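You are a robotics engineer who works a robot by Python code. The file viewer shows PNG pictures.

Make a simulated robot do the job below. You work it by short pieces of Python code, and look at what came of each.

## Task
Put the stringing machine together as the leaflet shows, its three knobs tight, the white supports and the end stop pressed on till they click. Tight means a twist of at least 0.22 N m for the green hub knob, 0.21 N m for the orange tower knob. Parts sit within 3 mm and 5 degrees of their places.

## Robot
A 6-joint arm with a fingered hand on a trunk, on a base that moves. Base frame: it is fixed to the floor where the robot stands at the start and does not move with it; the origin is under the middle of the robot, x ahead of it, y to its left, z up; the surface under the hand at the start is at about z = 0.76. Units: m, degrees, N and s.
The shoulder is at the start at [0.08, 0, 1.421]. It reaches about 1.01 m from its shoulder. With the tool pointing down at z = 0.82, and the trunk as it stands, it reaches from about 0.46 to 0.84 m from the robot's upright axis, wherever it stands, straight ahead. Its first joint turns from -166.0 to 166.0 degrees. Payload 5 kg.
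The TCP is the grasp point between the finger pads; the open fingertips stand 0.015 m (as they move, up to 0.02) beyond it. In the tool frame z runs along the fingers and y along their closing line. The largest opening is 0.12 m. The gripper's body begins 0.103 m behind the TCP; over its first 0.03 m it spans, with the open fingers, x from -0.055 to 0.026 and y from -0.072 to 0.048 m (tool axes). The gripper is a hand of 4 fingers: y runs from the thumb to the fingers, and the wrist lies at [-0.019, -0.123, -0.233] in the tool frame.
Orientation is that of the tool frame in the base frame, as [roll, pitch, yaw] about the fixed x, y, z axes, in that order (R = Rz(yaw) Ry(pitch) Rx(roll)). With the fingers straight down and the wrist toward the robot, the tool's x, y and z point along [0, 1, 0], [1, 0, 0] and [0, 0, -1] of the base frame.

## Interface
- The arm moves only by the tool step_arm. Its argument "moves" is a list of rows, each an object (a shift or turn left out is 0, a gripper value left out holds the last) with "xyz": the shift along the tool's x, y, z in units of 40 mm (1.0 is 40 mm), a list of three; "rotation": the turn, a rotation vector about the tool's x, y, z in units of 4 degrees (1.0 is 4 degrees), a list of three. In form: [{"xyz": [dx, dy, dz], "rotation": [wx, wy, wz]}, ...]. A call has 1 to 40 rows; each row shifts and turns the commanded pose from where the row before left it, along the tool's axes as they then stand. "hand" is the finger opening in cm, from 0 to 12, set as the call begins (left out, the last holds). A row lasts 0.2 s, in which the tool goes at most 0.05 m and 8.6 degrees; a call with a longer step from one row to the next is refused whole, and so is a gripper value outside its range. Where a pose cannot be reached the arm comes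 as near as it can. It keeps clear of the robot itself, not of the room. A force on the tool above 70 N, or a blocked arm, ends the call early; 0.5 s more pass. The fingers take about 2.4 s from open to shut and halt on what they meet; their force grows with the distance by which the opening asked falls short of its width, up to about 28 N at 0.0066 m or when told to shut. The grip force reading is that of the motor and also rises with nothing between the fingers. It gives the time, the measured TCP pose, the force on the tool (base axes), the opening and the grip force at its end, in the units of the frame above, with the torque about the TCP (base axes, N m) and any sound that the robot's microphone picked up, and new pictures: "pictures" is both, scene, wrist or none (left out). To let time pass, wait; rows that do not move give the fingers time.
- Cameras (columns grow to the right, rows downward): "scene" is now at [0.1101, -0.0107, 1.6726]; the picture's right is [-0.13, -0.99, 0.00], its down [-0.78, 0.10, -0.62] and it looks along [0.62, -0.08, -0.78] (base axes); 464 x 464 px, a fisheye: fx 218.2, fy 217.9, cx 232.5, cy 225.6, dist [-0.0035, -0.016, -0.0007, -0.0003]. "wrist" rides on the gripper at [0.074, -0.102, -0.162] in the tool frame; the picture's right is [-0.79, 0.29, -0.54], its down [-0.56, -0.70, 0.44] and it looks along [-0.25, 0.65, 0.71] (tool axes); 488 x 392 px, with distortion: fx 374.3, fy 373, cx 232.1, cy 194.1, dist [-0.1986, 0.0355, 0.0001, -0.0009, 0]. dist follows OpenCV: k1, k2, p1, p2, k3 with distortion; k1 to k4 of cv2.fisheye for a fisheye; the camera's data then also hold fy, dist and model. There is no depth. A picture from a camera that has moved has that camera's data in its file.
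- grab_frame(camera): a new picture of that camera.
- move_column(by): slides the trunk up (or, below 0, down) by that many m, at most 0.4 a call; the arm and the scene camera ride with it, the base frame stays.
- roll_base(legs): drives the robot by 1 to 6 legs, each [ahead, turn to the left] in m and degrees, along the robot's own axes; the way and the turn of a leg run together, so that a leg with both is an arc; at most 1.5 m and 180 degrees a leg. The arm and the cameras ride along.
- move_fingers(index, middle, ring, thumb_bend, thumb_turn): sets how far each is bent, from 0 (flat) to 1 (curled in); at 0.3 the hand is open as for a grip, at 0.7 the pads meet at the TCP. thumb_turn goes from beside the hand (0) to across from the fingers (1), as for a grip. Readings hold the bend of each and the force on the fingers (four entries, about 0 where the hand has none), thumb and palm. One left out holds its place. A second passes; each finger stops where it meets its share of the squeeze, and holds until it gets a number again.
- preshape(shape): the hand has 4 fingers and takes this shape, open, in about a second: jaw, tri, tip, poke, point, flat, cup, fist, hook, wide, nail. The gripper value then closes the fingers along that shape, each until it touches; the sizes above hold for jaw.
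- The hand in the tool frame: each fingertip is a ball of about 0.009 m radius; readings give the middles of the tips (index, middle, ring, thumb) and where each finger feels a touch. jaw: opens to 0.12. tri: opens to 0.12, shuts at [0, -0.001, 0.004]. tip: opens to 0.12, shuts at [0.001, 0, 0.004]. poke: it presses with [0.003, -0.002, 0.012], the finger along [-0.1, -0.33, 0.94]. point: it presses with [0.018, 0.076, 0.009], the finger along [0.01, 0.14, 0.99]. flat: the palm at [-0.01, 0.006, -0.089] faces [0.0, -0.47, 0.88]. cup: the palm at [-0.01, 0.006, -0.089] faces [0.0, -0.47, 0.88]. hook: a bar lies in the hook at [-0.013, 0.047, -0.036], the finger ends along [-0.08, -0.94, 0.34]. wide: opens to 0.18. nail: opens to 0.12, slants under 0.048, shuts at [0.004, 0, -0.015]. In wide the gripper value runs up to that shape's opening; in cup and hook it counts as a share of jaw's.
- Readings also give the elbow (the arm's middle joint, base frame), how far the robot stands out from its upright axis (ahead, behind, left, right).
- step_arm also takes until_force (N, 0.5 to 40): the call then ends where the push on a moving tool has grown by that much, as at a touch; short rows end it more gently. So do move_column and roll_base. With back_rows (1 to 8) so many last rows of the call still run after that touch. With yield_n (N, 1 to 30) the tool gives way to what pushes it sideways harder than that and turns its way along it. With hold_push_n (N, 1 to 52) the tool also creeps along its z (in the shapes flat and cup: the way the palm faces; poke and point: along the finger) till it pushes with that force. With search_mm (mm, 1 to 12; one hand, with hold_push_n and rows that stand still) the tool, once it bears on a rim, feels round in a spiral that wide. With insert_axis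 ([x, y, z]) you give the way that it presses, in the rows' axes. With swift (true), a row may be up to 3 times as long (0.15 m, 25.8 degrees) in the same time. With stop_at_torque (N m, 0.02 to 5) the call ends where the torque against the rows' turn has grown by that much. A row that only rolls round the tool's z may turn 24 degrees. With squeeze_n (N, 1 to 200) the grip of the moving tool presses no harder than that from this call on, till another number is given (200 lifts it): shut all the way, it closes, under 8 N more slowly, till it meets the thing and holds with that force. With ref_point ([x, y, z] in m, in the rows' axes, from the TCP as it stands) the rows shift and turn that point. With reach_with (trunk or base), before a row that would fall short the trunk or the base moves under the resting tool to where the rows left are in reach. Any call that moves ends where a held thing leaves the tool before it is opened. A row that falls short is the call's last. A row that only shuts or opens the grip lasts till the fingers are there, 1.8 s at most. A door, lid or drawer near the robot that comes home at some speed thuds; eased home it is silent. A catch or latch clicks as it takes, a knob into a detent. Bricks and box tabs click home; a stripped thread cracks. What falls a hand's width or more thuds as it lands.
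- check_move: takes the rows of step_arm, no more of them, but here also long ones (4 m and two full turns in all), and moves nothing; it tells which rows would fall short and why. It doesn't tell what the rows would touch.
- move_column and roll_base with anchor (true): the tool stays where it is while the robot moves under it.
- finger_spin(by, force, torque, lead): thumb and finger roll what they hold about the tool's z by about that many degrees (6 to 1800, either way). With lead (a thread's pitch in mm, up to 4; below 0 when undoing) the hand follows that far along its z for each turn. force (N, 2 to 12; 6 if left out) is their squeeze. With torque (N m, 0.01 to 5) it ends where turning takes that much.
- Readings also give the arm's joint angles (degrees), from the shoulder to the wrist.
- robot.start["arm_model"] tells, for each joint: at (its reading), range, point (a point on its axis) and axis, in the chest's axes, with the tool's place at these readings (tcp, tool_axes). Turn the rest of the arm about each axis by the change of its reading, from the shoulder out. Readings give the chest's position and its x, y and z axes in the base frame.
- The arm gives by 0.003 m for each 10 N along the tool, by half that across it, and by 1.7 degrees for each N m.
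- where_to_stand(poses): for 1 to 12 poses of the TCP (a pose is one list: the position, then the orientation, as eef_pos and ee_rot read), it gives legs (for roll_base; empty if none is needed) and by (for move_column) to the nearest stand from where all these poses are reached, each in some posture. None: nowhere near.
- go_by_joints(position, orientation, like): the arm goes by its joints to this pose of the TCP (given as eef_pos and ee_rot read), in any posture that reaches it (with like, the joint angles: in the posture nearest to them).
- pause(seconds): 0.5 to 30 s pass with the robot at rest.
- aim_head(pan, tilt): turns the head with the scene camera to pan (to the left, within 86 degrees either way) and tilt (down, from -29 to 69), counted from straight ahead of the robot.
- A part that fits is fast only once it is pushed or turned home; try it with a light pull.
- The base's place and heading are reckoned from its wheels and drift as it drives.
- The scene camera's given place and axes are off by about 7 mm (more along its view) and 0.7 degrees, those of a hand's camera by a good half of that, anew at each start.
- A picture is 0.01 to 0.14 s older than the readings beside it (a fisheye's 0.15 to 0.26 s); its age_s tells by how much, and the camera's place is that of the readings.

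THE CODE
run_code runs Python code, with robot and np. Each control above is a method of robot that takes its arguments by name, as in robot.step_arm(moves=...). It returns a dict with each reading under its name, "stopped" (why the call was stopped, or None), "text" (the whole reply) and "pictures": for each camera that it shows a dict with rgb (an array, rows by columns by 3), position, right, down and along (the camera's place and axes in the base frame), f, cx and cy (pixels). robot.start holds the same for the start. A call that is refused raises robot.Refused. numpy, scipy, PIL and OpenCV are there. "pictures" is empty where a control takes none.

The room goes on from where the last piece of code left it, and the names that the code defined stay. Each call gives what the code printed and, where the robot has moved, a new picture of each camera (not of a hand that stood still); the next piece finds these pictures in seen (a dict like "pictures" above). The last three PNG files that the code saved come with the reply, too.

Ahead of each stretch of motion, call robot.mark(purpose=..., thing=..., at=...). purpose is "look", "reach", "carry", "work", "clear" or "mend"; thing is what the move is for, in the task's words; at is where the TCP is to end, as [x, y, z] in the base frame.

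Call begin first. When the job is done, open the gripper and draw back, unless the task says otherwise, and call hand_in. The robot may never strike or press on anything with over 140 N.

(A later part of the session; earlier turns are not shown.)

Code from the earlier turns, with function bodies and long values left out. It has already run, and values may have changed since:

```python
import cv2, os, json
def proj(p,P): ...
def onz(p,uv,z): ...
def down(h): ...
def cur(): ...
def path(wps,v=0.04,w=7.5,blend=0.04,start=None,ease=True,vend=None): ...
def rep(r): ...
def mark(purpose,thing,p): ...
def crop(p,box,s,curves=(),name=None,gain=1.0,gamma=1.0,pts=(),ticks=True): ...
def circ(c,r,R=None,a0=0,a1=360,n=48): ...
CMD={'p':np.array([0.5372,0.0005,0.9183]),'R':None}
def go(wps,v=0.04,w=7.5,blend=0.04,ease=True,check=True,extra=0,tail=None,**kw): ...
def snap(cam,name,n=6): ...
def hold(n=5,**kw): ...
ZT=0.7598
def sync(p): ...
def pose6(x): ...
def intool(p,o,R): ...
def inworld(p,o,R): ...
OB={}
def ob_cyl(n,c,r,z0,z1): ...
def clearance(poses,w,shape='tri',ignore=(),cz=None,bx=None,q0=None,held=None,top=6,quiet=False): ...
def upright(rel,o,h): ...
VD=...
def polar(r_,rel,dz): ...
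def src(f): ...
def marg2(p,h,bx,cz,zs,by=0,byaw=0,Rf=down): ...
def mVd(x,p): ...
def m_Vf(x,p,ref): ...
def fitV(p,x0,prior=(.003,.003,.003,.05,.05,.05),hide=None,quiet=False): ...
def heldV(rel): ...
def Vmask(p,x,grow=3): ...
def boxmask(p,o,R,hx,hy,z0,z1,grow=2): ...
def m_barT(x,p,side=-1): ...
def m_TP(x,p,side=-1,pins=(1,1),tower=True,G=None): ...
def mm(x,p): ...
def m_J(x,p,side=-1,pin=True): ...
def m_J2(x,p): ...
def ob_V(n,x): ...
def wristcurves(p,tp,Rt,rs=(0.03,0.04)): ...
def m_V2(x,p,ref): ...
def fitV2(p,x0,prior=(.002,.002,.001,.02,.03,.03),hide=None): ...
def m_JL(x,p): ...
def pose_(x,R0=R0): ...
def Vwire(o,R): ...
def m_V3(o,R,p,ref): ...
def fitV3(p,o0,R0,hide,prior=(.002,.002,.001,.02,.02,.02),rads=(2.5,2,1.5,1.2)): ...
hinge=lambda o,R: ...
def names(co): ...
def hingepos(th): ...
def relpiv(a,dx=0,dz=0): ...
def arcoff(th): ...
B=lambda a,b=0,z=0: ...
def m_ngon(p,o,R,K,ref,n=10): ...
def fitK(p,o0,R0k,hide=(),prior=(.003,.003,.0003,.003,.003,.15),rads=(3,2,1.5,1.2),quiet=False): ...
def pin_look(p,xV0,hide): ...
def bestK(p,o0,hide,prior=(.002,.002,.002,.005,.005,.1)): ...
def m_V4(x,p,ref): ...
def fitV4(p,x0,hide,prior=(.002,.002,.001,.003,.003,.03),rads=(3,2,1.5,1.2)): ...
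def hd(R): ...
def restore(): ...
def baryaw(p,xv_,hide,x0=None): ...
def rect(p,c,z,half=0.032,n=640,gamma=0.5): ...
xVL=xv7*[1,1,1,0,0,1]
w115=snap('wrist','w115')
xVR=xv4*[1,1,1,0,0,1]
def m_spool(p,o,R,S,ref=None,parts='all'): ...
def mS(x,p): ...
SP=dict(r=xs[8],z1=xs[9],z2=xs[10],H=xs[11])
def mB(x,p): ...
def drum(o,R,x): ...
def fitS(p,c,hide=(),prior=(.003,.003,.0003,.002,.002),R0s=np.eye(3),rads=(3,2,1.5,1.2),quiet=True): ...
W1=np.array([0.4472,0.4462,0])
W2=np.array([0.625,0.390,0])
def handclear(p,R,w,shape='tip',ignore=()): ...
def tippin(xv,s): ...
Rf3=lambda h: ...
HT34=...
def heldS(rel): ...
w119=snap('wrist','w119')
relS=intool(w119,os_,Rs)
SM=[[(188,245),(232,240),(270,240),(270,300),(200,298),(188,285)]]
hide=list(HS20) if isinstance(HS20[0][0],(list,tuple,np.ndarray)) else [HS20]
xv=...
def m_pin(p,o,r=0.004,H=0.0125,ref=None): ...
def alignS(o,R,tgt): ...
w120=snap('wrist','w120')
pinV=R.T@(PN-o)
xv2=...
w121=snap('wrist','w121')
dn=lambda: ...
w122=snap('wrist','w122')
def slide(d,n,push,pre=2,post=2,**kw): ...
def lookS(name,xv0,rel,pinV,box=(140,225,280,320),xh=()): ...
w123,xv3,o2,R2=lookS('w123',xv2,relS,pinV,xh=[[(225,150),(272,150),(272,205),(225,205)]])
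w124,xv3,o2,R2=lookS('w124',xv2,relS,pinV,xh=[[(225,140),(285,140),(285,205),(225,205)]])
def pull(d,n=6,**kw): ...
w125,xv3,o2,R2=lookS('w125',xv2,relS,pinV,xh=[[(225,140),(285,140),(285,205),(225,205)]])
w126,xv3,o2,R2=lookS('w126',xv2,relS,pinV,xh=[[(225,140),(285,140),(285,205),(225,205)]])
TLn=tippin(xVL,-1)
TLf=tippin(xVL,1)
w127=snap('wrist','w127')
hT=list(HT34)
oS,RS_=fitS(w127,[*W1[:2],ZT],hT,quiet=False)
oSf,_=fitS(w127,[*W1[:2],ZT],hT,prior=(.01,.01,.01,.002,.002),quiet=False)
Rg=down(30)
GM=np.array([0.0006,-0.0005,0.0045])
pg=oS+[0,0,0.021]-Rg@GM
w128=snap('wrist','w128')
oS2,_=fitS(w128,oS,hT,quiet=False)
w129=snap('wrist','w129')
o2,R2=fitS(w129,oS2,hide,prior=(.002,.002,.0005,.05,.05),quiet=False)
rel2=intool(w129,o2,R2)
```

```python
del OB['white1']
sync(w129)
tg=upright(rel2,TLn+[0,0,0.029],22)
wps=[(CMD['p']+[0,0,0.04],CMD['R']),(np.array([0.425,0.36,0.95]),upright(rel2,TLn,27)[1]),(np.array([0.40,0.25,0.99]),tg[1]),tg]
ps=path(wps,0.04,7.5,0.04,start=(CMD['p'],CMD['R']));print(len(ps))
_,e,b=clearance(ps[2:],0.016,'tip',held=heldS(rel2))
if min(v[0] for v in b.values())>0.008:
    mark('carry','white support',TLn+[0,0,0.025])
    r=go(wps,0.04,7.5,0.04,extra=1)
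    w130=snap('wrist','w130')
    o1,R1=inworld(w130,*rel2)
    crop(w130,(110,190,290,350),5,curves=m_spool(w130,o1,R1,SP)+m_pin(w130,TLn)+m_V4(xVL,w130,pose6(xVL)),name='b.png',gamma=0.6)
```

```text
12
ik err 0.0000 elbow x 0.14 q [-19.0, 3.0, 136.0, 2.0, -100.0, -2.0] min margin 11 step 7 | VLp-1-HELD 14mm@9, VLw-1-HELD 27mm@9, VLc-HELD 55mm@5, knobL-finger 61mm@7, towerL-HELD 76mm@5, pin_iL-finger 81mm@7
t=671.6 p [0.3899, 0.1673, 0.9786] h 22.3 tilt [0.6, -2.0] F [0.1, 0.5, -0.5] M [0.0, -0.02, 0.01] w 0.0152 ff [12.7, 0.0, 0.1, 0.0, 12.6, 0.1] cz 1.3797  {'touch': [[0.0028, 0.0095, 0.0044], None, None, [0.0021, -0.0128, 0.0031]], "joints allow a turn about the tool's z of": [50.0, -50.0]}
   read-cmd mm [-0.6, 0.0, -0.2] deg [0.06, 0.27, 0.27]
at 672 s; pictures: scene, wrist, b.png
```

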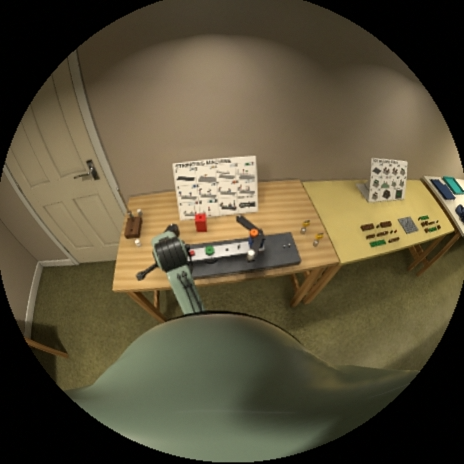

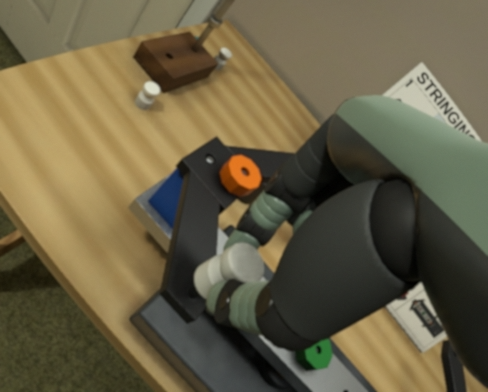

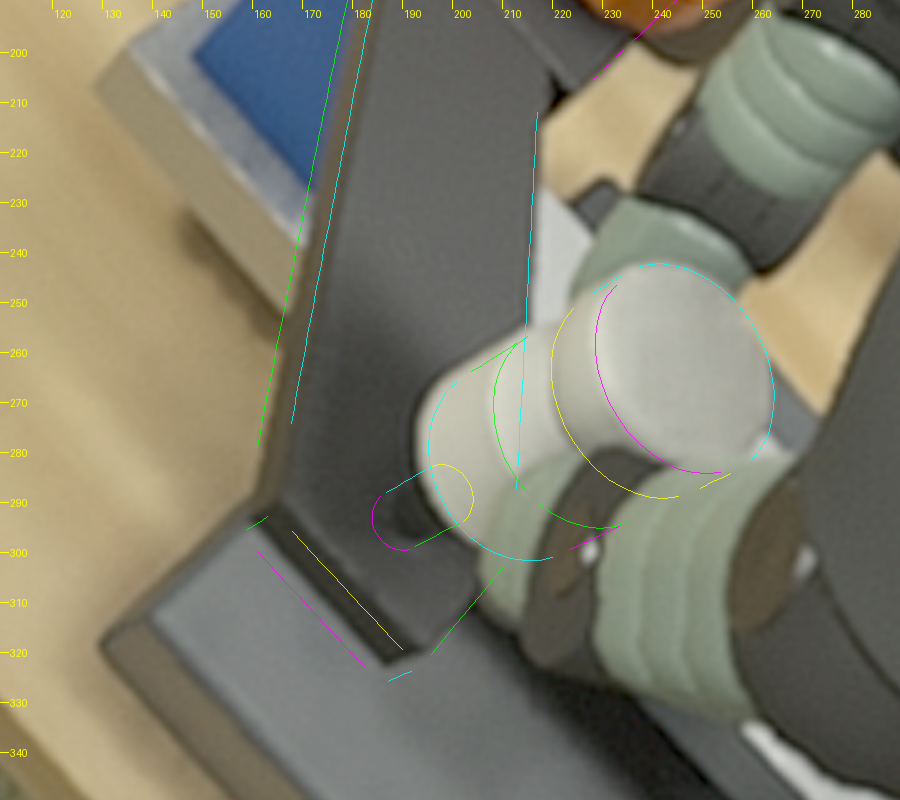

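```python
sync(w130)
def spoolmask(w,o,R,grow=3):
    X=np.vstack([circ(o+R@[0,0,z],0.012,R,n=16) for z in(0,0.035)]);uv=proj(w,X)
    return [cv2.convexHull(np.vstack([uv+d for d in([grow,0],[-grow,0],[0,grow],[0,-grow])]).astype(np.float32))[:,0].tolist()]
def knobmask(w,xv,grow=3):
    o,R=pose6(xv);c=o+R@[0.0136,0,0]
    X=np.vstack([circ(np.array([c[0],c[1],z]),0.0175,np.eye(3),n=16) for z in(0.9245,0.944)]);uv=proj(w,X)
    return [cv2.convexHull(np.vstack([uv+d for d in([grow,0],[-grow,0],[0,grow],[0,-grow])]).astype(np.float32))[:,0].tolist()]
def seeS(w,xv0,rel,s,zg=0.0045,box=(110,190,290,350),sc=5,big=False):
    o1,R1=inworld(w,*rel)
    o2,R2=fitS(w,o1,hide,prior=(.003,.003,.001,.1,.1),R0s=R1,rads=(4,3,2,1.5,1.2) if big else (2,1.5,1.2))
    xq=fitV4(w,xv0,hide+spoolmask(w,o2,R2)+knobmask(w,xv0),prior=(.004,.004,.0003,.002,.002,.03),rads=(6,4,3,2,1.5,1.2) if big else (3,2,1.5,1.2))
    o,R=pose6(xq);pn=o+R@(pinV*[1,s,1]);pn=onz(w,proj(w,pn[None])[0],0.9245)
    crop(w,box,sc,curves=m_V4(xq,w,pose6(xq))+m_pin(w,pn)+m_spool(w,o2,R2,SP),name='b.png',gamma=0.5)
    # slide the spool along its view ray till the groove sits at the fingertips' depth
    g=o2+R2[:,2]*0.021;d=g-w['position'];gt=intool(w,g,R2)[0];dt=intool(w,g+d,R2)[0]-gt;k=(zg-gt[2])/dt[2];o3=o2+k*d
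    print('pin',pn.round(4),'spool-pin',((o3-pn)*1e3).round(1),'axis',R2[:,2].round(3),'groove',((gt+k*dt)*1e3).round(1),'raw',(gt*1e3).round(1))
    return xq,pn,o3,R2
print('check on first support (true 0,0,0):');_=seeS(w126,xv3,relS,1);_=seeS(w125,xv3,relS,1);_=seeS(w124,xv3,relS,1)
xq,pn,o3,R3=seeS(w130,xVL,rel2,-1,big=True)
```

```text
check on first support (true 0,0,0):
V [ 0.5107 -0.174   0.9131] [-1.000e-02  8.000e-02  9.396e+01] inner hole [ 0.5097 -0.1604  0.9238]
pin [ 0.4073 -0.1291  0.9245] spool-pin [-0.4  0.1  0. ] axis [ 0.017 -0.022  1.   ] groove [1.3 0.4 4.5] raw [ 2.3 -1.   2.3]
V [ 0.5107 -0.174   0.9129] [-1.000e-02  1.400e-01  9.397e+01] inner hole [ 0.5098 -0.1605  0.9237]
pin [ 0.4073 -0.1292  0.9245] spool-pin [-0.2 -0.3 -0.4] axis [ 0.024 -0.027  0.999] groove [0.7 0.7 4.5] raw [ 1.9 -0.9  1.9]
V [ 0.5112 -0.1745  0.913 ] [-0.    0.1  93.84] inner hole [ 0.5103 -0.1609  0.9237]
pin [ 0.4079 -0.1294  0.9245] spool-pin [ 0.2 -0.6 -0.6] axis [ 0.015 -0.029  0.999] groove [-0.1  0.9  4.5] raw [ 1.3 -0.9  1.5]
V [0.4884 0.2242 0.9128] [-7.000e-02 -4.000e-02 -8.743e+01] inner hole [0.489  0.2107 0.9235]
pin [0.3905 0.1688 0.9245] spool-pin [-2.9 -0.4 28.9] axis [ 0.014 -0.014  1.   ] groove [ 2.2 -1.7  4.5] raw [ 3.3 -3.1  2.3]
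at 672 s; pictures: b.png
```

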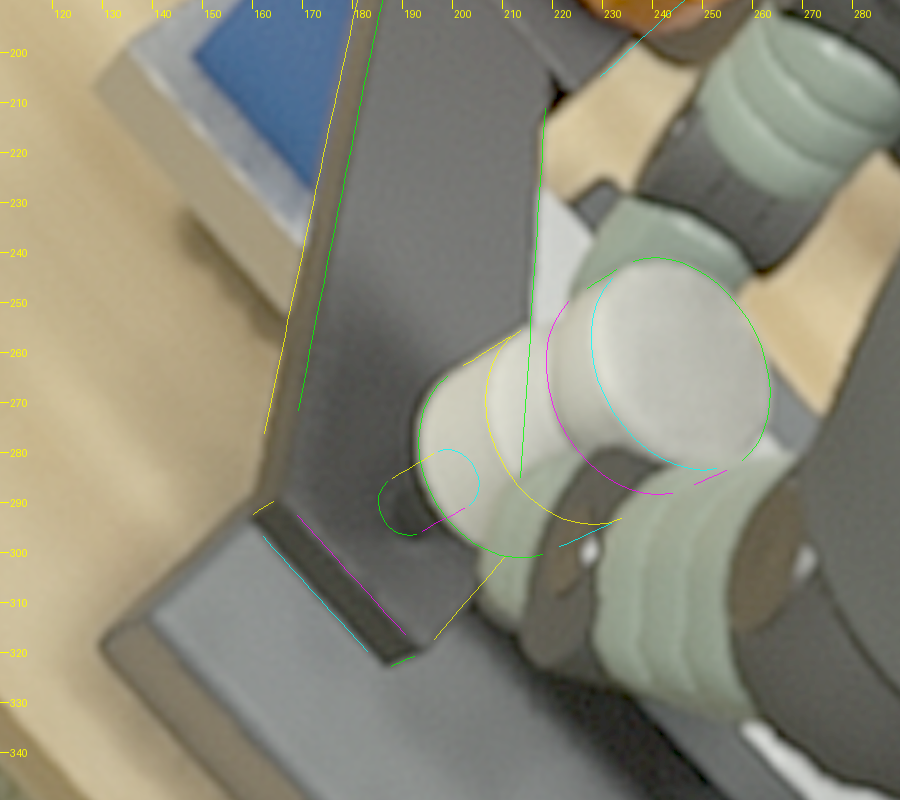

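```python
crop(w130,(170,270,215,315),20,curves=m_pin(w130,pn),name='c.png',gamma=0.45)
print(w130['position'],proj(w130,pn[None]),onz(w130,(193,291.5),0.9245))
# earlier close views of tip pins
o,R=pose6(xVR)
crop(w115,(30,140,110,220),10,curves=m_V4(xVR,w115,pose6(xVR))+m_pin(w115,o+R@(pinV*[1,-1,1])),name='a.png',gamma=0.6)
```

```text
[0.25672844 0.19809621 1.13779774] [[190.68759701 290.75317772]] [0.39145421 0.16733066 0.9245    ]
at 672 s; pictures: c.png, a.png
```

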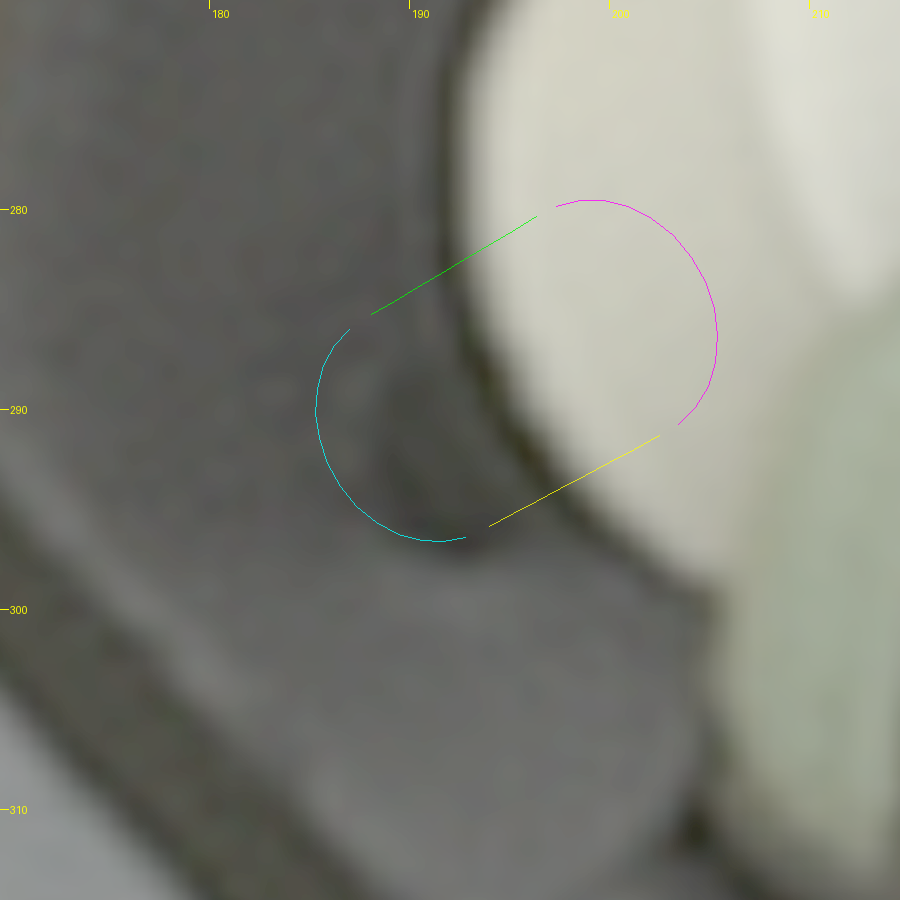

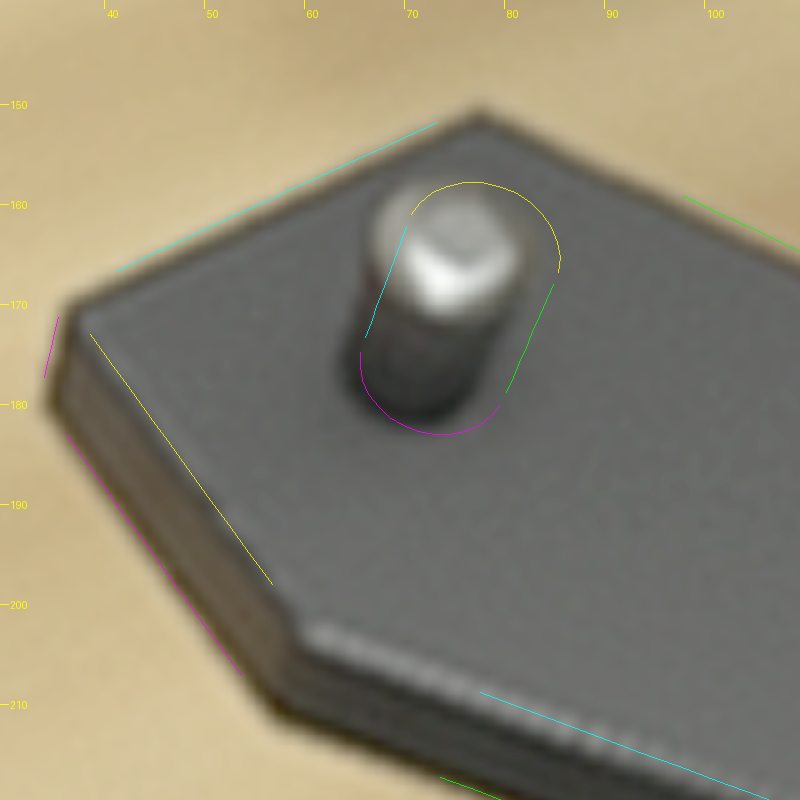

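```python
HM115=[[(208,300),(215,240),(232,215),(270,180),(340,95),(488,95),(488,392),(250,392)]]
x115=fitV4(w115,xVR,HM115+[[(60,150),(88,150),(88,185),(60,185)]],prior=(.002,.002,.0003,.002,.002,.03))
o,R=pose6(x115)
pb=onz(w115,(70.6,175.6),o[2]+VD['T']);print(R.T@(pb-o))
pt_=onz(w115,(75.3,162.6),o[2]+VD['T']+0.0135);print(R.T@(pt_-o))
crop(w115,(30,140,110,220),10,curves=m_V4(x115,w115,pose6(x115))+m_pin(w115,pb,r=0.0037,H=0.0115),name='a.png',gamma=0.6)
print(R.T@(w115['position']-o))
o,R=pose6(xv);print(R.T@(w119['position']-o))
o,R=pose6(xq);print(R.T@(w130['position']-o), R.T@(onz(w130,(193.3,291.7),o[2]+VD['T'])-o))
```

```text
V [ 0.5099 -0.1728  0.9135] [-1.400e-01 -5.000e-02  9.405e+01] inner hole [ 0.509  -0.1592  0.9242]
[ 0.05176206 -0.10105178  0.01077169]
[ 0.0519978  -0.10106643  0.02427231]
[ 0.14129323 -0.03232187  0.19015113]
[0.19986404 0.19088948 0.18754825]
[ 0.01604995 -0.23242315  0.22512382] [ 0.05294062 -0.09865774  0.01071028]
at 672 s; pictures: a.png
```

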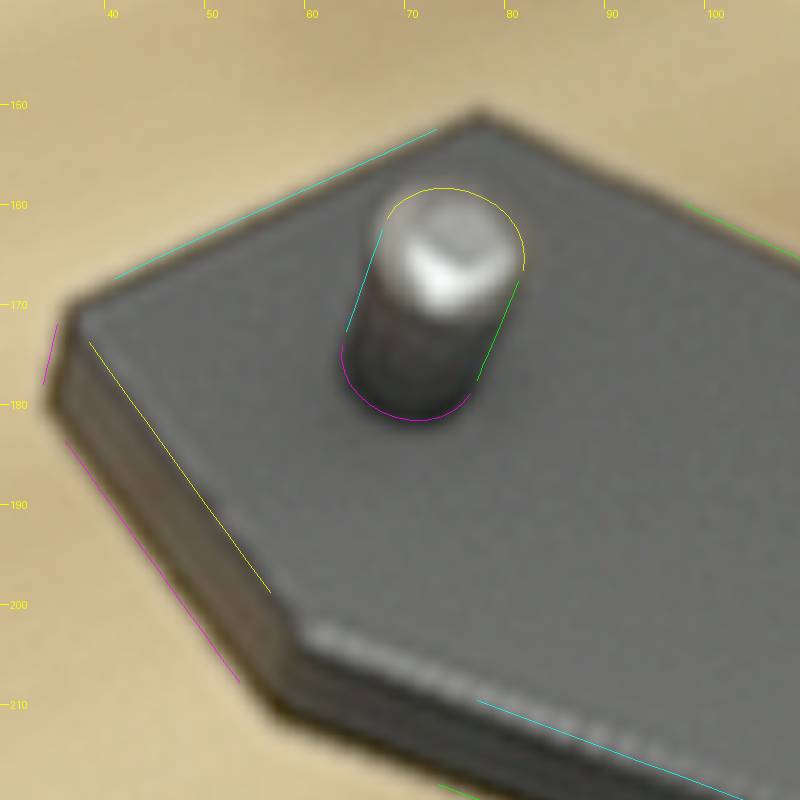

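```python
pinV=np.array([0.0528,0.1004,VD['T']]);VD['ps']=0.0528
print('first support, true 0:');_=seeS(w125,xv3,relS,1,zg=0.0031)
xq,pn,o3,R3=seeS(w130,xq,rel2,-1,zg=0.0031,big=True)
rel2=intool(w130,o3,R3)
sync(w130)
tg=alignS(o3,R3,pn+[0.0002,0,0.0185])
r=go([tg],v=0.008,extra=1)
w131=snap('wrist','w131')
xq,pn,o3,R3=seeS(w131,xq,rel2,-1,zg=0.0031)
```

```text
first support, true 0:
V [ 0.5107 -0.174   0.9129] [-1.000e-02  1.400e-01  9.397e+01] inner hole [ 0.5098 -0.1605  0.9237]
pin [ 0.4065 -0.1277  0.9245] spool-pin [-0.1 -0.6  0.7] axis [ 0.024 -0.027  0.999] groove [ 1.3 -0.2  3.1] raw [ 1.9 -0.9  1.9]
V [0.4887 0.2243 0.9124] [-8.000e-02 -1.400e-01 -8.737e+01] inner hole [0.4893 0.2107 0.9231]
pin [0.3898 0.1672 0.9245] spool-pin [-3.3  1.4 30.3] axis [ 0.014 -0.014  1.   ] groove [ 2.9 -2.6  3.1] raw [ 3.3 -3.1  2.3]
t=672.7 p [0.3941, 0.1666, 0.9666] h 22.2 tilt [-0.2, -3.3] F [1.0, 0.7, 0.2] M [-0.02, -0.0, 0.02] w 0.0152 ff [12.8, 0.1, 0.1, 0.1, 12.6, 0.1] cz 1.3797  {'touch': [[0.0031, 0.0095, 0.0044], None, None, [0.0021, -0.0123, 0.0033]], "joints allow a turn about the tool's z of": [60.0, -60.0]}
   read-cmd mm [0.8, 1.1, -0.7] deg [0.02, -0.39, 0.01]
V [0.4886 0.2236 0.9125] [-8.000e-02 -2.400e-01 -8.733e+01] inner hole [0.4892 0.21   0.9232]
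pin [0.3896 0.1664 0.9245] spool-pin [ 1.2  1.4 17.9] axis [-0.006  0.002  1.   ] groove [ 2.9 -2.5  3.1] raw [ 3.5 -3.3  1.8]
at 673 s; pictures: scene, wrist, b.png
```

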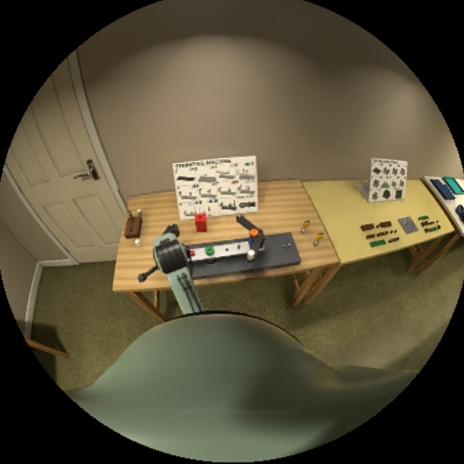

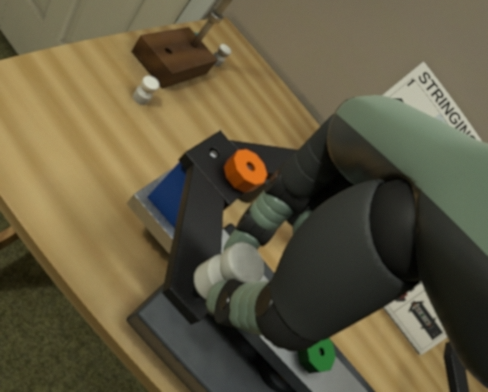

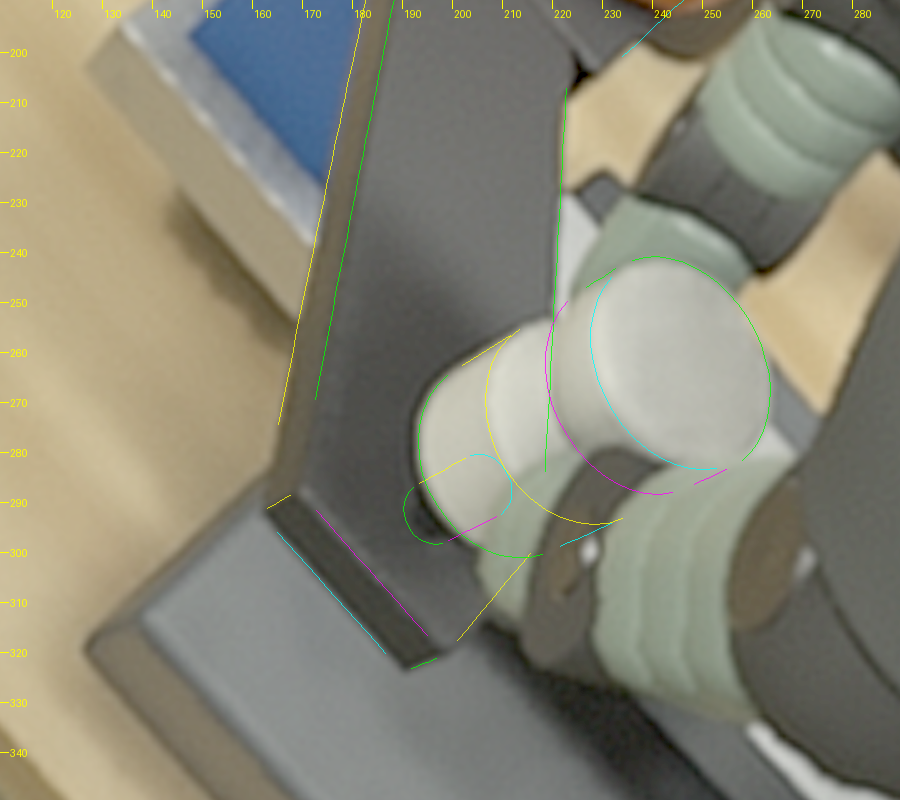

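```python
def lowerS(off,dz,uf=4):
    p0=CMD['p']-[off[0],off[1],0]
    return go([(p0+[0,0,-0.002],CMD['R']),(p0+[0,0,-dz],CMD['R'])],v=0.003,blend=0.001,ease=False,until_force=uf)
r=lowerS([0.001,0.0014],0.019)
w132=snap('wrist','w132')
xq,pn,o3,R3=seeS(w132,xq,rel2,-1,zg=0.0031)
```

```text
t=674.9 p [0.3933, 0.1639, 0.9503] h 22.2 tilt [-0.2, -3.3] F [0.3, 0.4, 1.0] M [0.04, -0.04, 0.02] w 0.0152 ff [13.8, 0.0, 0.0, 0.1, 13.0, 0.0] cz 1.3797 STOP:stopped in row 7: the force on the tool changed by as much as was asked; the commanded pose now lies on the row's line, as far along as the tool got {'touch': [[0.0023, 0.0098, 0.0049], None, None, [0.0015, -0.0126, 0.0031]], "joints allow a turn about the tool's z of": [60.0, -60.0], 'stopped in row 7': "the force on the tool changed by as much as was asked; the commanded pose now lies on the row's line, as far along as the tool got"}
V [0.4886 0.2234 0.9121] [-7.000e-02 -2.900e-01 -8.733e+01] inner hole [0.4892 0.2099 0.9228]
pin [0.3892 0.1664 0.9245] spool-pin [ 0.7 -0.   1.6] axis [-0.004 -0.014  1.   ] groove [ 3.2 -2.4  3.1] raw [ 3.4 -2.7  2.6]
at 675 s; pictures: scene, wrist, b.png
```

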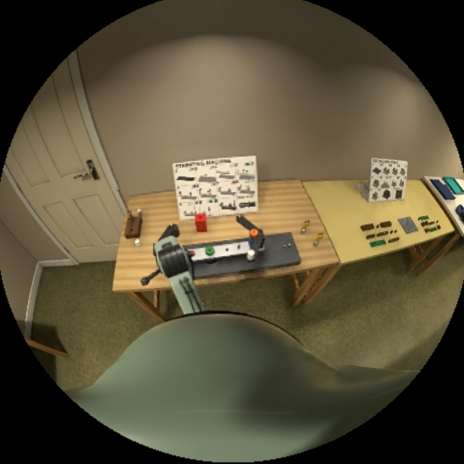

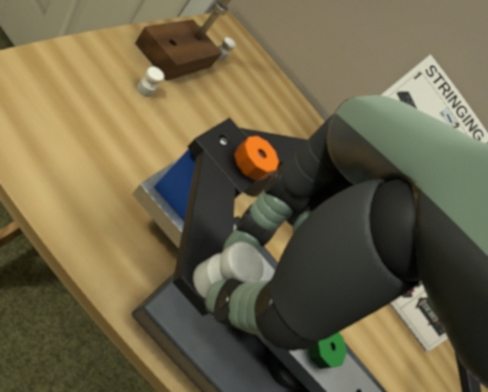

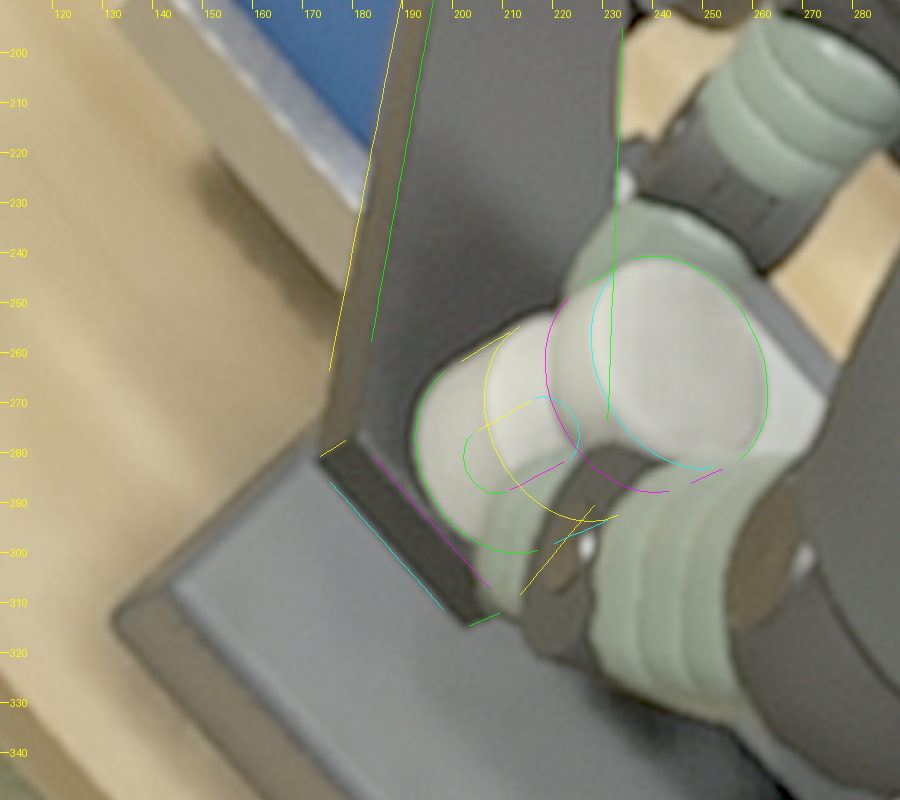

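```python
mark('work','white support',CMD['p'])
r=hold(6,hold_push_n=10,insert_axis=dn(),squeeze_n=16)
if 'snap' in str(r.get('heard')):
    r=pull(0.0065,5)
w133=snap('wrist','w133')
xq,pn,o3,R3=seeS(w133,xq,rel2,-1,zg=0.0031)
```

```text
t=676.2 p [0.3935, 0.1644, 0.9499] h 22.3 tilt [0.1, -3.5] F [-0.2, 2.5, 9.1] M [0.03, 0.01, -0.01] w 0.0145 ff [18.4, 0.0, 0.1, 0.0, 16.5, 0.1] cz 1.3798  {'mean force': [0.62, 1.86, 7.56], 'touch': [[0.0024, 0.0096, 0.005], None, None, [0.0015, -0.0132, 0.0037]], "joints allow a turn about the tool's z of": [60.0, -60.0], 'heard': 'snap'}
t=677.7 p [0.3935, 0.164, 0.9503] h 22.2 tilt [-0.1, -3.4] F [0.4, 3.1, -1.5] M [0.02, 0.01, -0.01] w 0.0138 ff [17.2, 0.1, 0.0, 0.0, 15.2, 0.0] cz 1.3789  {'mean force': [1.64, 2.35, -2.05], 'touch': [[0.0015, 0.0094, 0.0041], None, None, [0.0015, -0.013, 0.0022]], "joints allow a turn about the tool's z of": [60.0, -60.0]}
V [0.4897 0.2232 0.9125] [-2.000e-02 -4.300e-01 -8.703e+01] inner hole [0.4903 0.2097 0.9232]
pin [0.3906 0.1657 0.9245] spool-pin [-0.1  0.3  1.1] axis [-0.005  0.     1.   ] groove [ 2.9 -2.5  3.1] raw [ 3.1 -2.8  2.7]
at 678 s; pictures: scene, wrist, b.png
```

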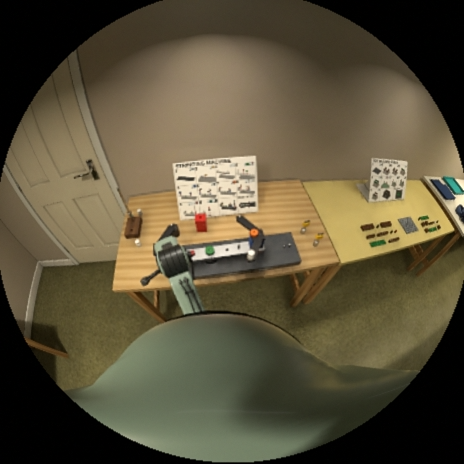

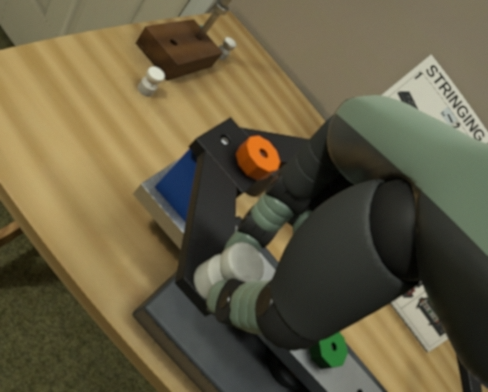

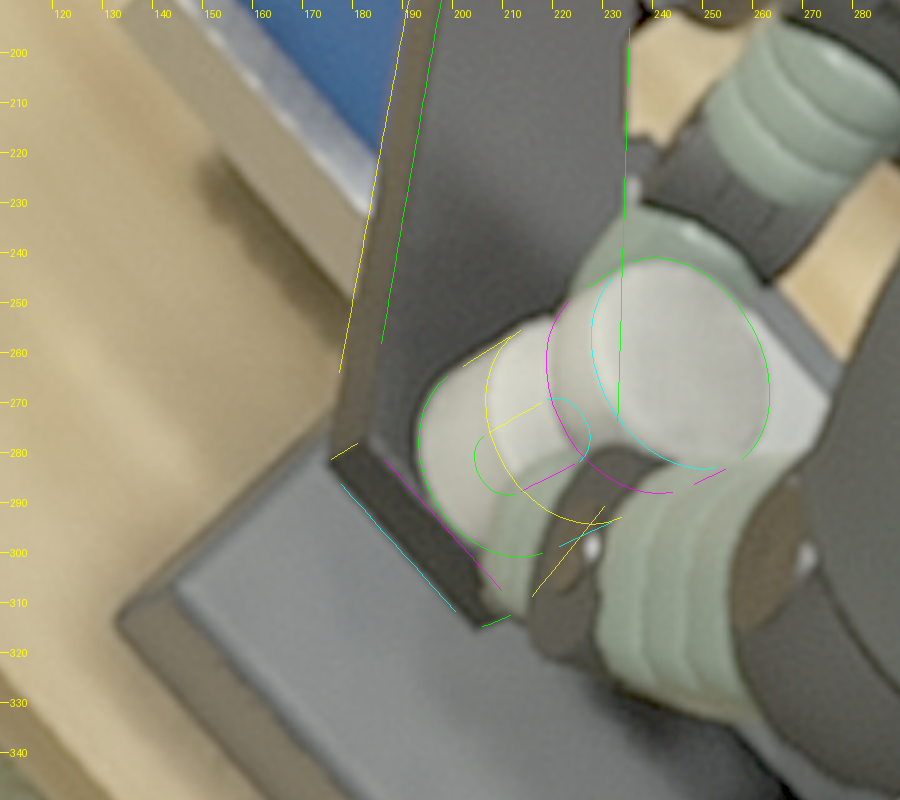

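```python
ob_cyl('supLn',pn[:2],0.012,0.9245,0.9595);xVL=xq.copy()
def release(hand=3.6,dz=-0.001):
    R=CMD['R'];r=rep(robot.step_arm(moves=[{'xyz':(R.T@[0,0,dz]/0.04).tolist()},{'xyz':[0,0,0]},{'xyz':[0,0,0]}],hand=hand));CMD['p'],CMD['R']=cur();return r
p0=CMD['p'].copy();Rc=CMD['R'].copy()
mk=lambda p0,Rc:[(p0+[0,0,0.045],Rc),(np.array([0.50,0.30,0.995]),down(25)),(np.array([0.60,0.38,0.92]),down(28)),(np.array([0.625,0.39,0.83]),down(28))]
ps=path(mk(p0,Rc),0.045,7.5,0.03,start=(p0,Rc));print(len(ps))
_,e,b=clearance(ps,0.036,'tip',ignore=['supLn'])
_=clearance([(np.array([0.625,0.39,0.785]),down(28))],0.036,'tip',ignore=['white2','table'])
if min(v[0] for v in b.values())>0.008:
    mark('clear','white support',p0+[0,0,0.045])
    release()
    mark('reach','white support',[0.625,0.39,0.785])
    r=go(mk(CMD['p'].copy(),CMD['R'].copy()),0.045,7.5,0.03,extra=1)
    w134=snap('wrist','w134');sync(w134)
    oS,RS_=fitS(w134,[*W2[:2],ZT],hT,quiet=False,rads=(5,3,2,1.5,1.2));print(oS)
    crop(w134,(100,180,300,360),5,curves=m_spool(w134,oS,np.eye(3),SP),name='b.png')
```

```text
13
ik err 0.0000 elbow x 0.13 q [-30.0, 40.0, 52.0, -1.0, -55.0, 2.0] min margin 12 step 10 | VLp-1-thumb 21mm@0, white2-thumb 24mm@12, VLw-1-thumb 29mm@0, holder-finger 31mm@12, knobL-finger 43mm@2, VLc-finger 54mm@0
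ik err 0.0000 elbow x 0.34 q [-30.0, 42.0, 41.0, -2.0, -45.0, 3.0] min margin 39 step 0 | holder-finger 10mm@0, VLc-arm 58mm@0, knobL-arm 63mm@0, supLn-arm 64mm@0, towerL-arm 65mm@0, VLw1-arm 66mm@0
t=678.8 p [0.3928, 0.1634, 0.9496] h 22.2 tilt [-0.1, -3.4] F [0.1, 0.0, -0.4] M [-0.02, 0.01, -0.02] w 0.0299 ff [0.0, 0.0, 0.1, 0.0, 0.0, 0.0] cz 1.3789  {'mean force': [0.67, 0.88, 0.46], "joints allow a turn about the tool's z of": [60.0, -60.0]}
t=681.9 p [0.6259, 0.3907, 0.8323] h 27.8 tilt [0.1, 0.5] F [-0.4, 0.1, 0.2] M [-0.02, -0.01, -0.04] w 0.037 ff [0.1, 0.0, 0.0, 0.0, 0.0, 0.0] cz 1.3789  {"joints allow a turn about the tool's z of": [50.0, -40.0]}
   read-cmd mm [0.9, 0.7, 2.3] deg [0.08, 0.49, -0.23]
fit [0.0008, -0.0, -0.0005, 0.0001, -0.0017] sd(e-3) [0.16, 0.06, 0.25, 1.76, 1.81] n 101 med px 0.13
[0.62579739 0.3899508  0.75932597]
at 682 s; pictures: scene, wrist, b.png
```

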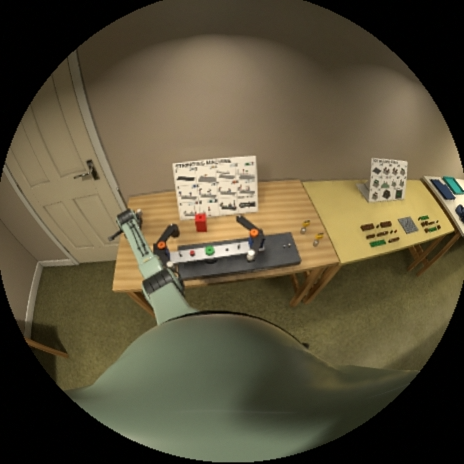

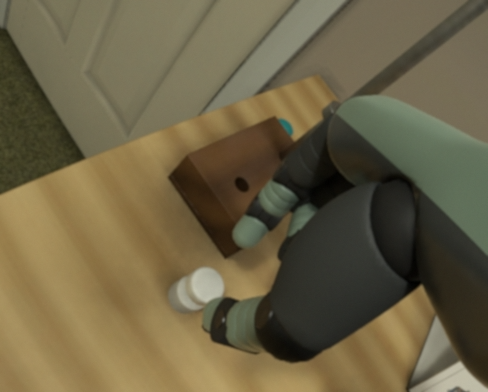

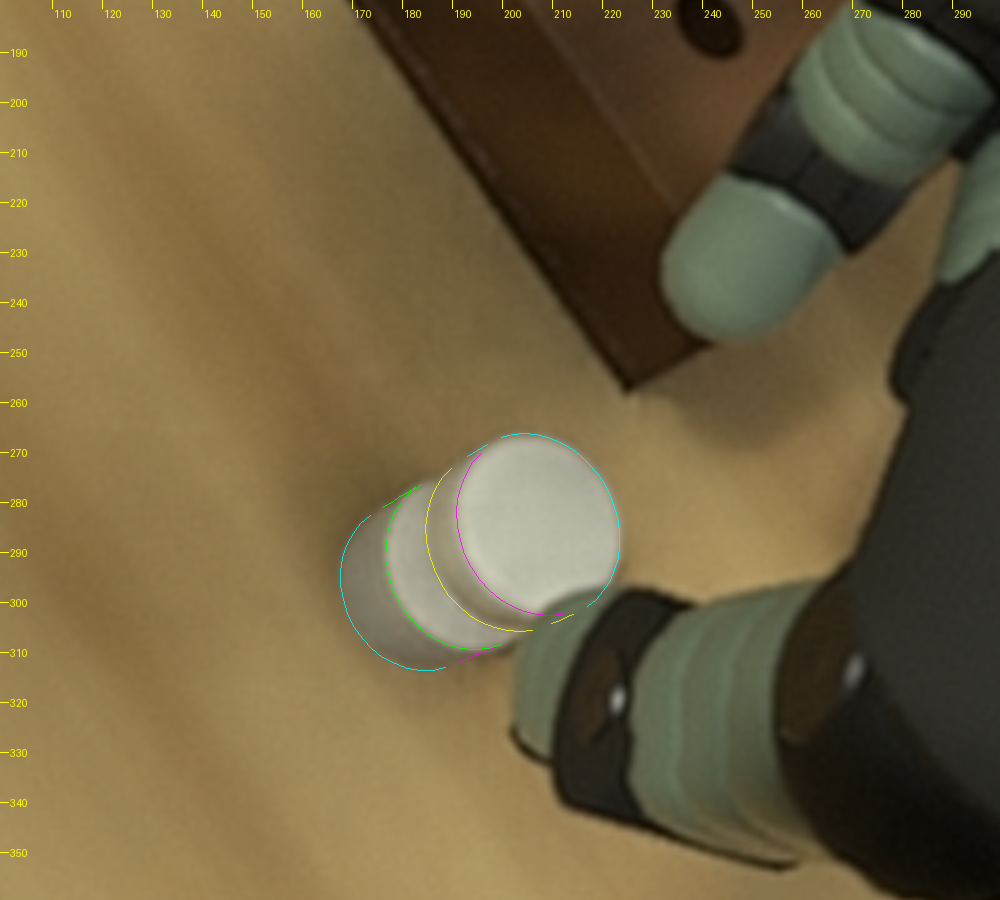

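```python
print(OB['holder'],onz(w134,(225.3,258),ZT),onz(w134,(169,177),ZT))
hc=onz(w134,(225.3,258),ZT)
assert hc[0]>0.665
Rg=down(28)
pg=oS+[0,0,0.021]-Rg@np.array([0.001,-0.001,0.004]);print(pg)
r=go([(pg+[0,0,0.02],Rg),(pg,Rg)],v=0.015,blend=0.01,extra=0)
w135=snap('wrist','w135')
oS2,_=fitS(w135,oS,hT,quiet=False);gt=intool(w135,oS2+[0,0,0.021],np.eye(3))[0];print(oS2,(gt*1e3).round(1))
if np.abs(gt-[0.0015,-0.0015,0.0035]).max()<0.002:
    r=hold(5,hand=0,squeeze_n=14)
    w136=snap('wrist','w136')
    o2,R2=fitS(w136,oS2,hide,prior=(.002,.002,.0005,.05,.05),quiet=False);rel3=intool(w136,o2,R2)
    print(o2,R2[:,2],((rel3[0]+rel3[1][:,2]*0.021)*1e3).round(1))
    crop(w136,(150,200,300,340),6,curves=m_spool(w136,o2,R2,SP),name='b.png')
```

```text
('b', array([0.734 , 0.433 , 0.7775]), array([0.06  , 0.039 , 0.0175]), array([[ 0.99978068, -0.02094242,  0.        ],
       [ 0.02094242,  0.99978068,  0.        ],
       [ 0.        ,  0.        ,  1.        ]])) [0.67538566 0.39428128 0.7598    ] [0.6742403  0.47270622 0.7598    ]
[0.62714981 0.38953732 0.78432597]
t=683.5 p [0.6268, 0.3905, 0.7824] h 27.9 tilt [-0.0, 0.0] F [-0.3, -0.5, 0.2] M [-0.01, -0.02, 0.02] w 0.037 ff [0.0, 0.0, 0.0, 0.0, 0.1, 0.0] cz 1.3789  {"joints allow a turn about the tool's z of": [40.0, -20.0]}
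   read-cmd mm [-0.4, 1.0, -1.9] deg [-0.0, 0.0, -0.13]
fit [0.0007, 0.0001, -0.0001, -0.0022, -0.0019] sd(e-3) [0.18, 0.06, 0.24, 1.71, 1.82] n 97 med px 0.16
[0.62645533 0.39005828 0.75917808] [-0.1 -0.3  2.5]
t=685.7 p [0.6276, 0.391, 0.7835] h 27.9 tilt [-0.0, 0.0] F [0.3, -0.2, 1.1] M [-0.0, 0.02, 0.0] w 0.0189 ff [4.0, 0.0, 0.0, 0.1, 4.1, 0.0] cz 1.3797  {'mean force': [0.11, 0.19, 0.67], 'touch': [[0.0016, 0.0104, 0.0093], None, None, [0.0, -0.0121, 0.0075]], "joints allow a turn about the tool's z of": [40.0, -20.0]}
fit [-0.0006, -0.0007, -0.0001, -0.007, -0.0075] sd(e-3) [0.3, 0.09, 0.38, 4.47, 4.75] n 66 med px 0.17
[0.6258343  0.3893955  0.75909972] [-0.00751731  0.00704858  0.9999469 ] [ 0.  -1.3  2.8]
at 686 s; pictures: scene, wrist, b.png
```

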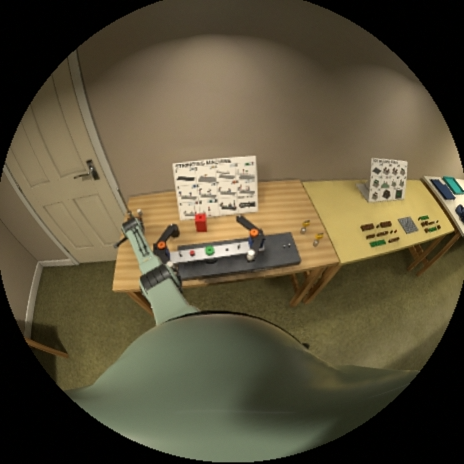

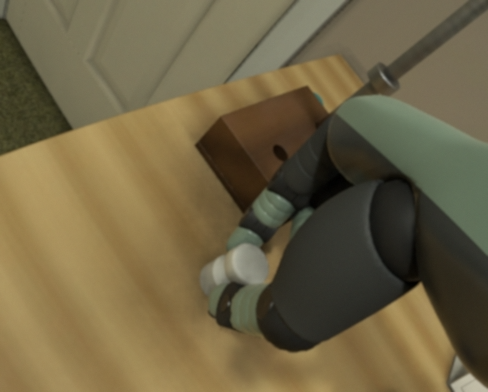

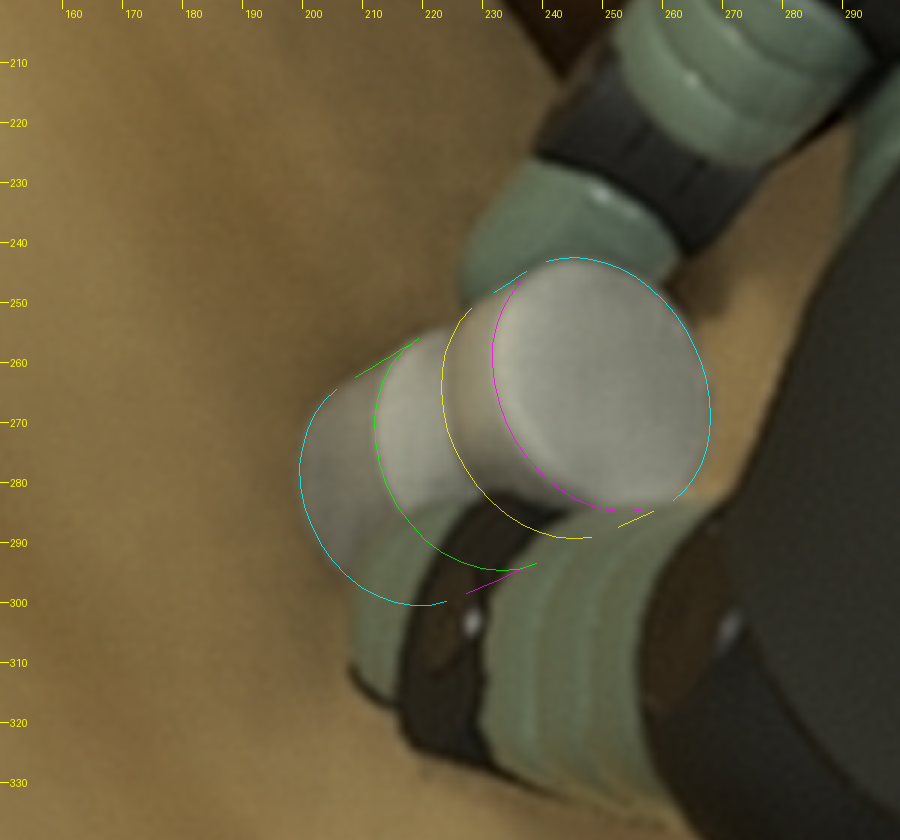

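```python
del OB['white2']
mark('carry','white support',TLf+[0,0,0.025])
r=go([(CMD['p']+[0,0,0.006],CMD['R'])],v=0.002,ease=False,extra=1,hand=0,squeeze_n=14)
w137=snap('wrist','w137')
o1,R1=inworld(w137,*rel3)
o2,R2=fitS(w137,o1-[0,0,0.001],hide,prior=(.002,.002,.001,.1,.1),quiet=False);rel3=intool(w137,o2,R2)
print(o2,R2[:,2],((rel3[0]+rel3[1][:,2]*0.021)*1e3).round(1))
crop(w137,(150,200,300,340),6,curves=m_spool(w137,o2,R2,SP),name='b.png')
```

```text
t=686.7 p [0.6271, 0.389, 0.7894] h 27.9 tilt [-0.0, 0.0] F [0.5, -0.7, 0.3] M [-0.02, 0.01, 0.0] w 0.0158 ff [3.4, 0.0, 0.1, 0.0, 3.8, 0.0] cz 1.3797  {'touch': [[0.0014, 0.0101, 0.0086], None, None, [0.0004, -0.0133, 0.0069]], "joints allow a turn about the tool's z of": [40.0, -30.0]}
   read-cmd mm [0.0, -0.8, -0.3] deg [-0.0, 0.0, -0.09]
fit [-0.0008, -0.0004, 0.0009, -0.0338, 0.0224] sd(e-3) [0.32, 0.09, 0.42, 4.3, 4.2] n 67 med px 0.17
[0.62517171 0.38858223 0.76505739] [0.02242899 0.0338107  0.99917655] [ 0.3 -1.4  2.9]
at 687 s; pictures: scene, wrist, b.png
```

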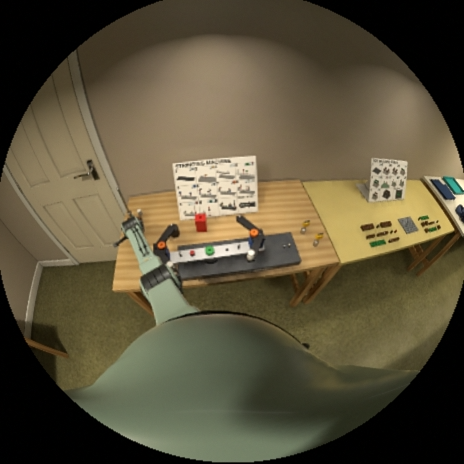

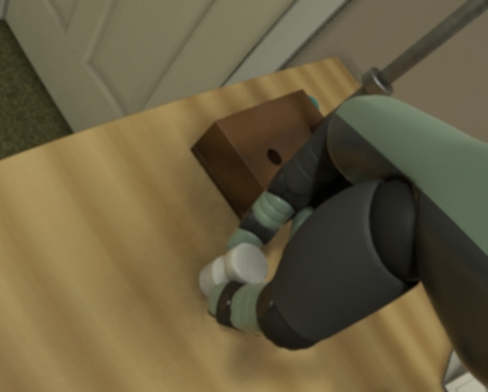

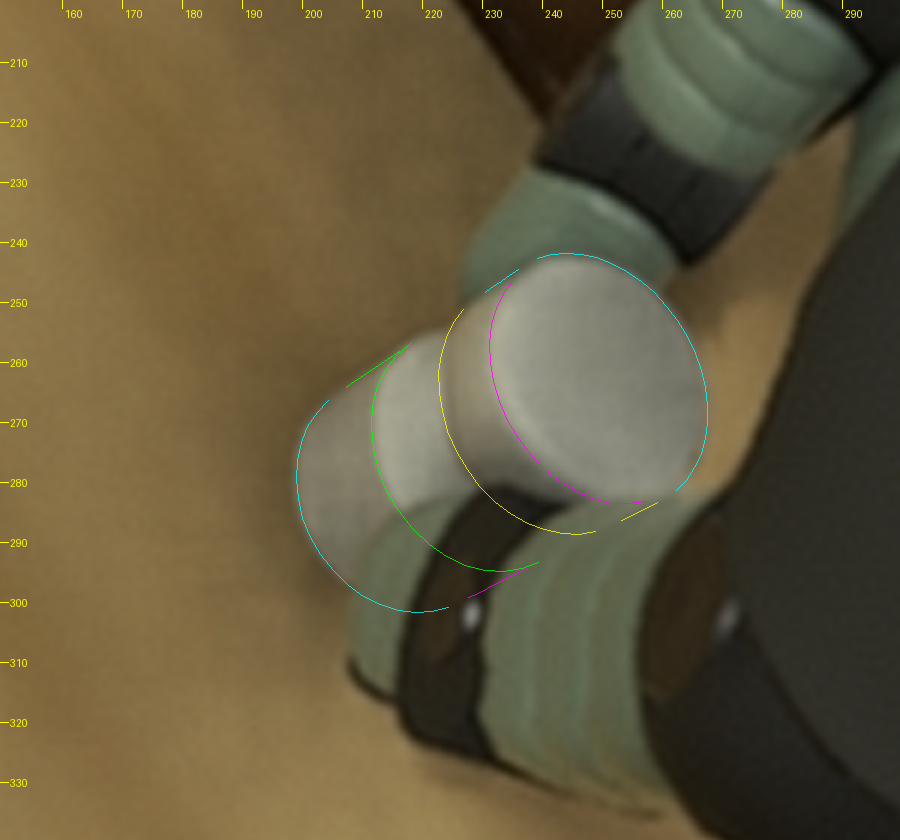

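```python
r=hold(3,squeeze_n=16)
print(r['finger_force'],r['bend'],r['fingertips'])
```

```text
t=687.4 p [0.6269, 0.389, 0.7893] h 27.9 tilt [-0.0, 0.0] F [0.4, 0.9, -0.1] M [0.01, 0.03, 0.02] w 0.0165 ff [4.2, 0.0, 0.0, 0.0, 4.4, 0.0] cz 1.3797  {'mean force': [-0.13, -0.06, -0.05], 'touch': [[0.0012, 0.0108, 0.0077], None, None, [0.0001, -0.0132, 0.0066]], "joints allow a turn about the tool's z of": [40.0, -30.0]}
4.9 [0.64, 0.96, 0.98, 0.64, 1.0] [[0.0009, 0.0152, 0.0047], [-0.0112, -0.0035, -0.062], [-0.0331, -0.0077, -0.0708], [-0.0005, -0.0189, 0.003]]
at 687 s; pictures: scene, wrist
```

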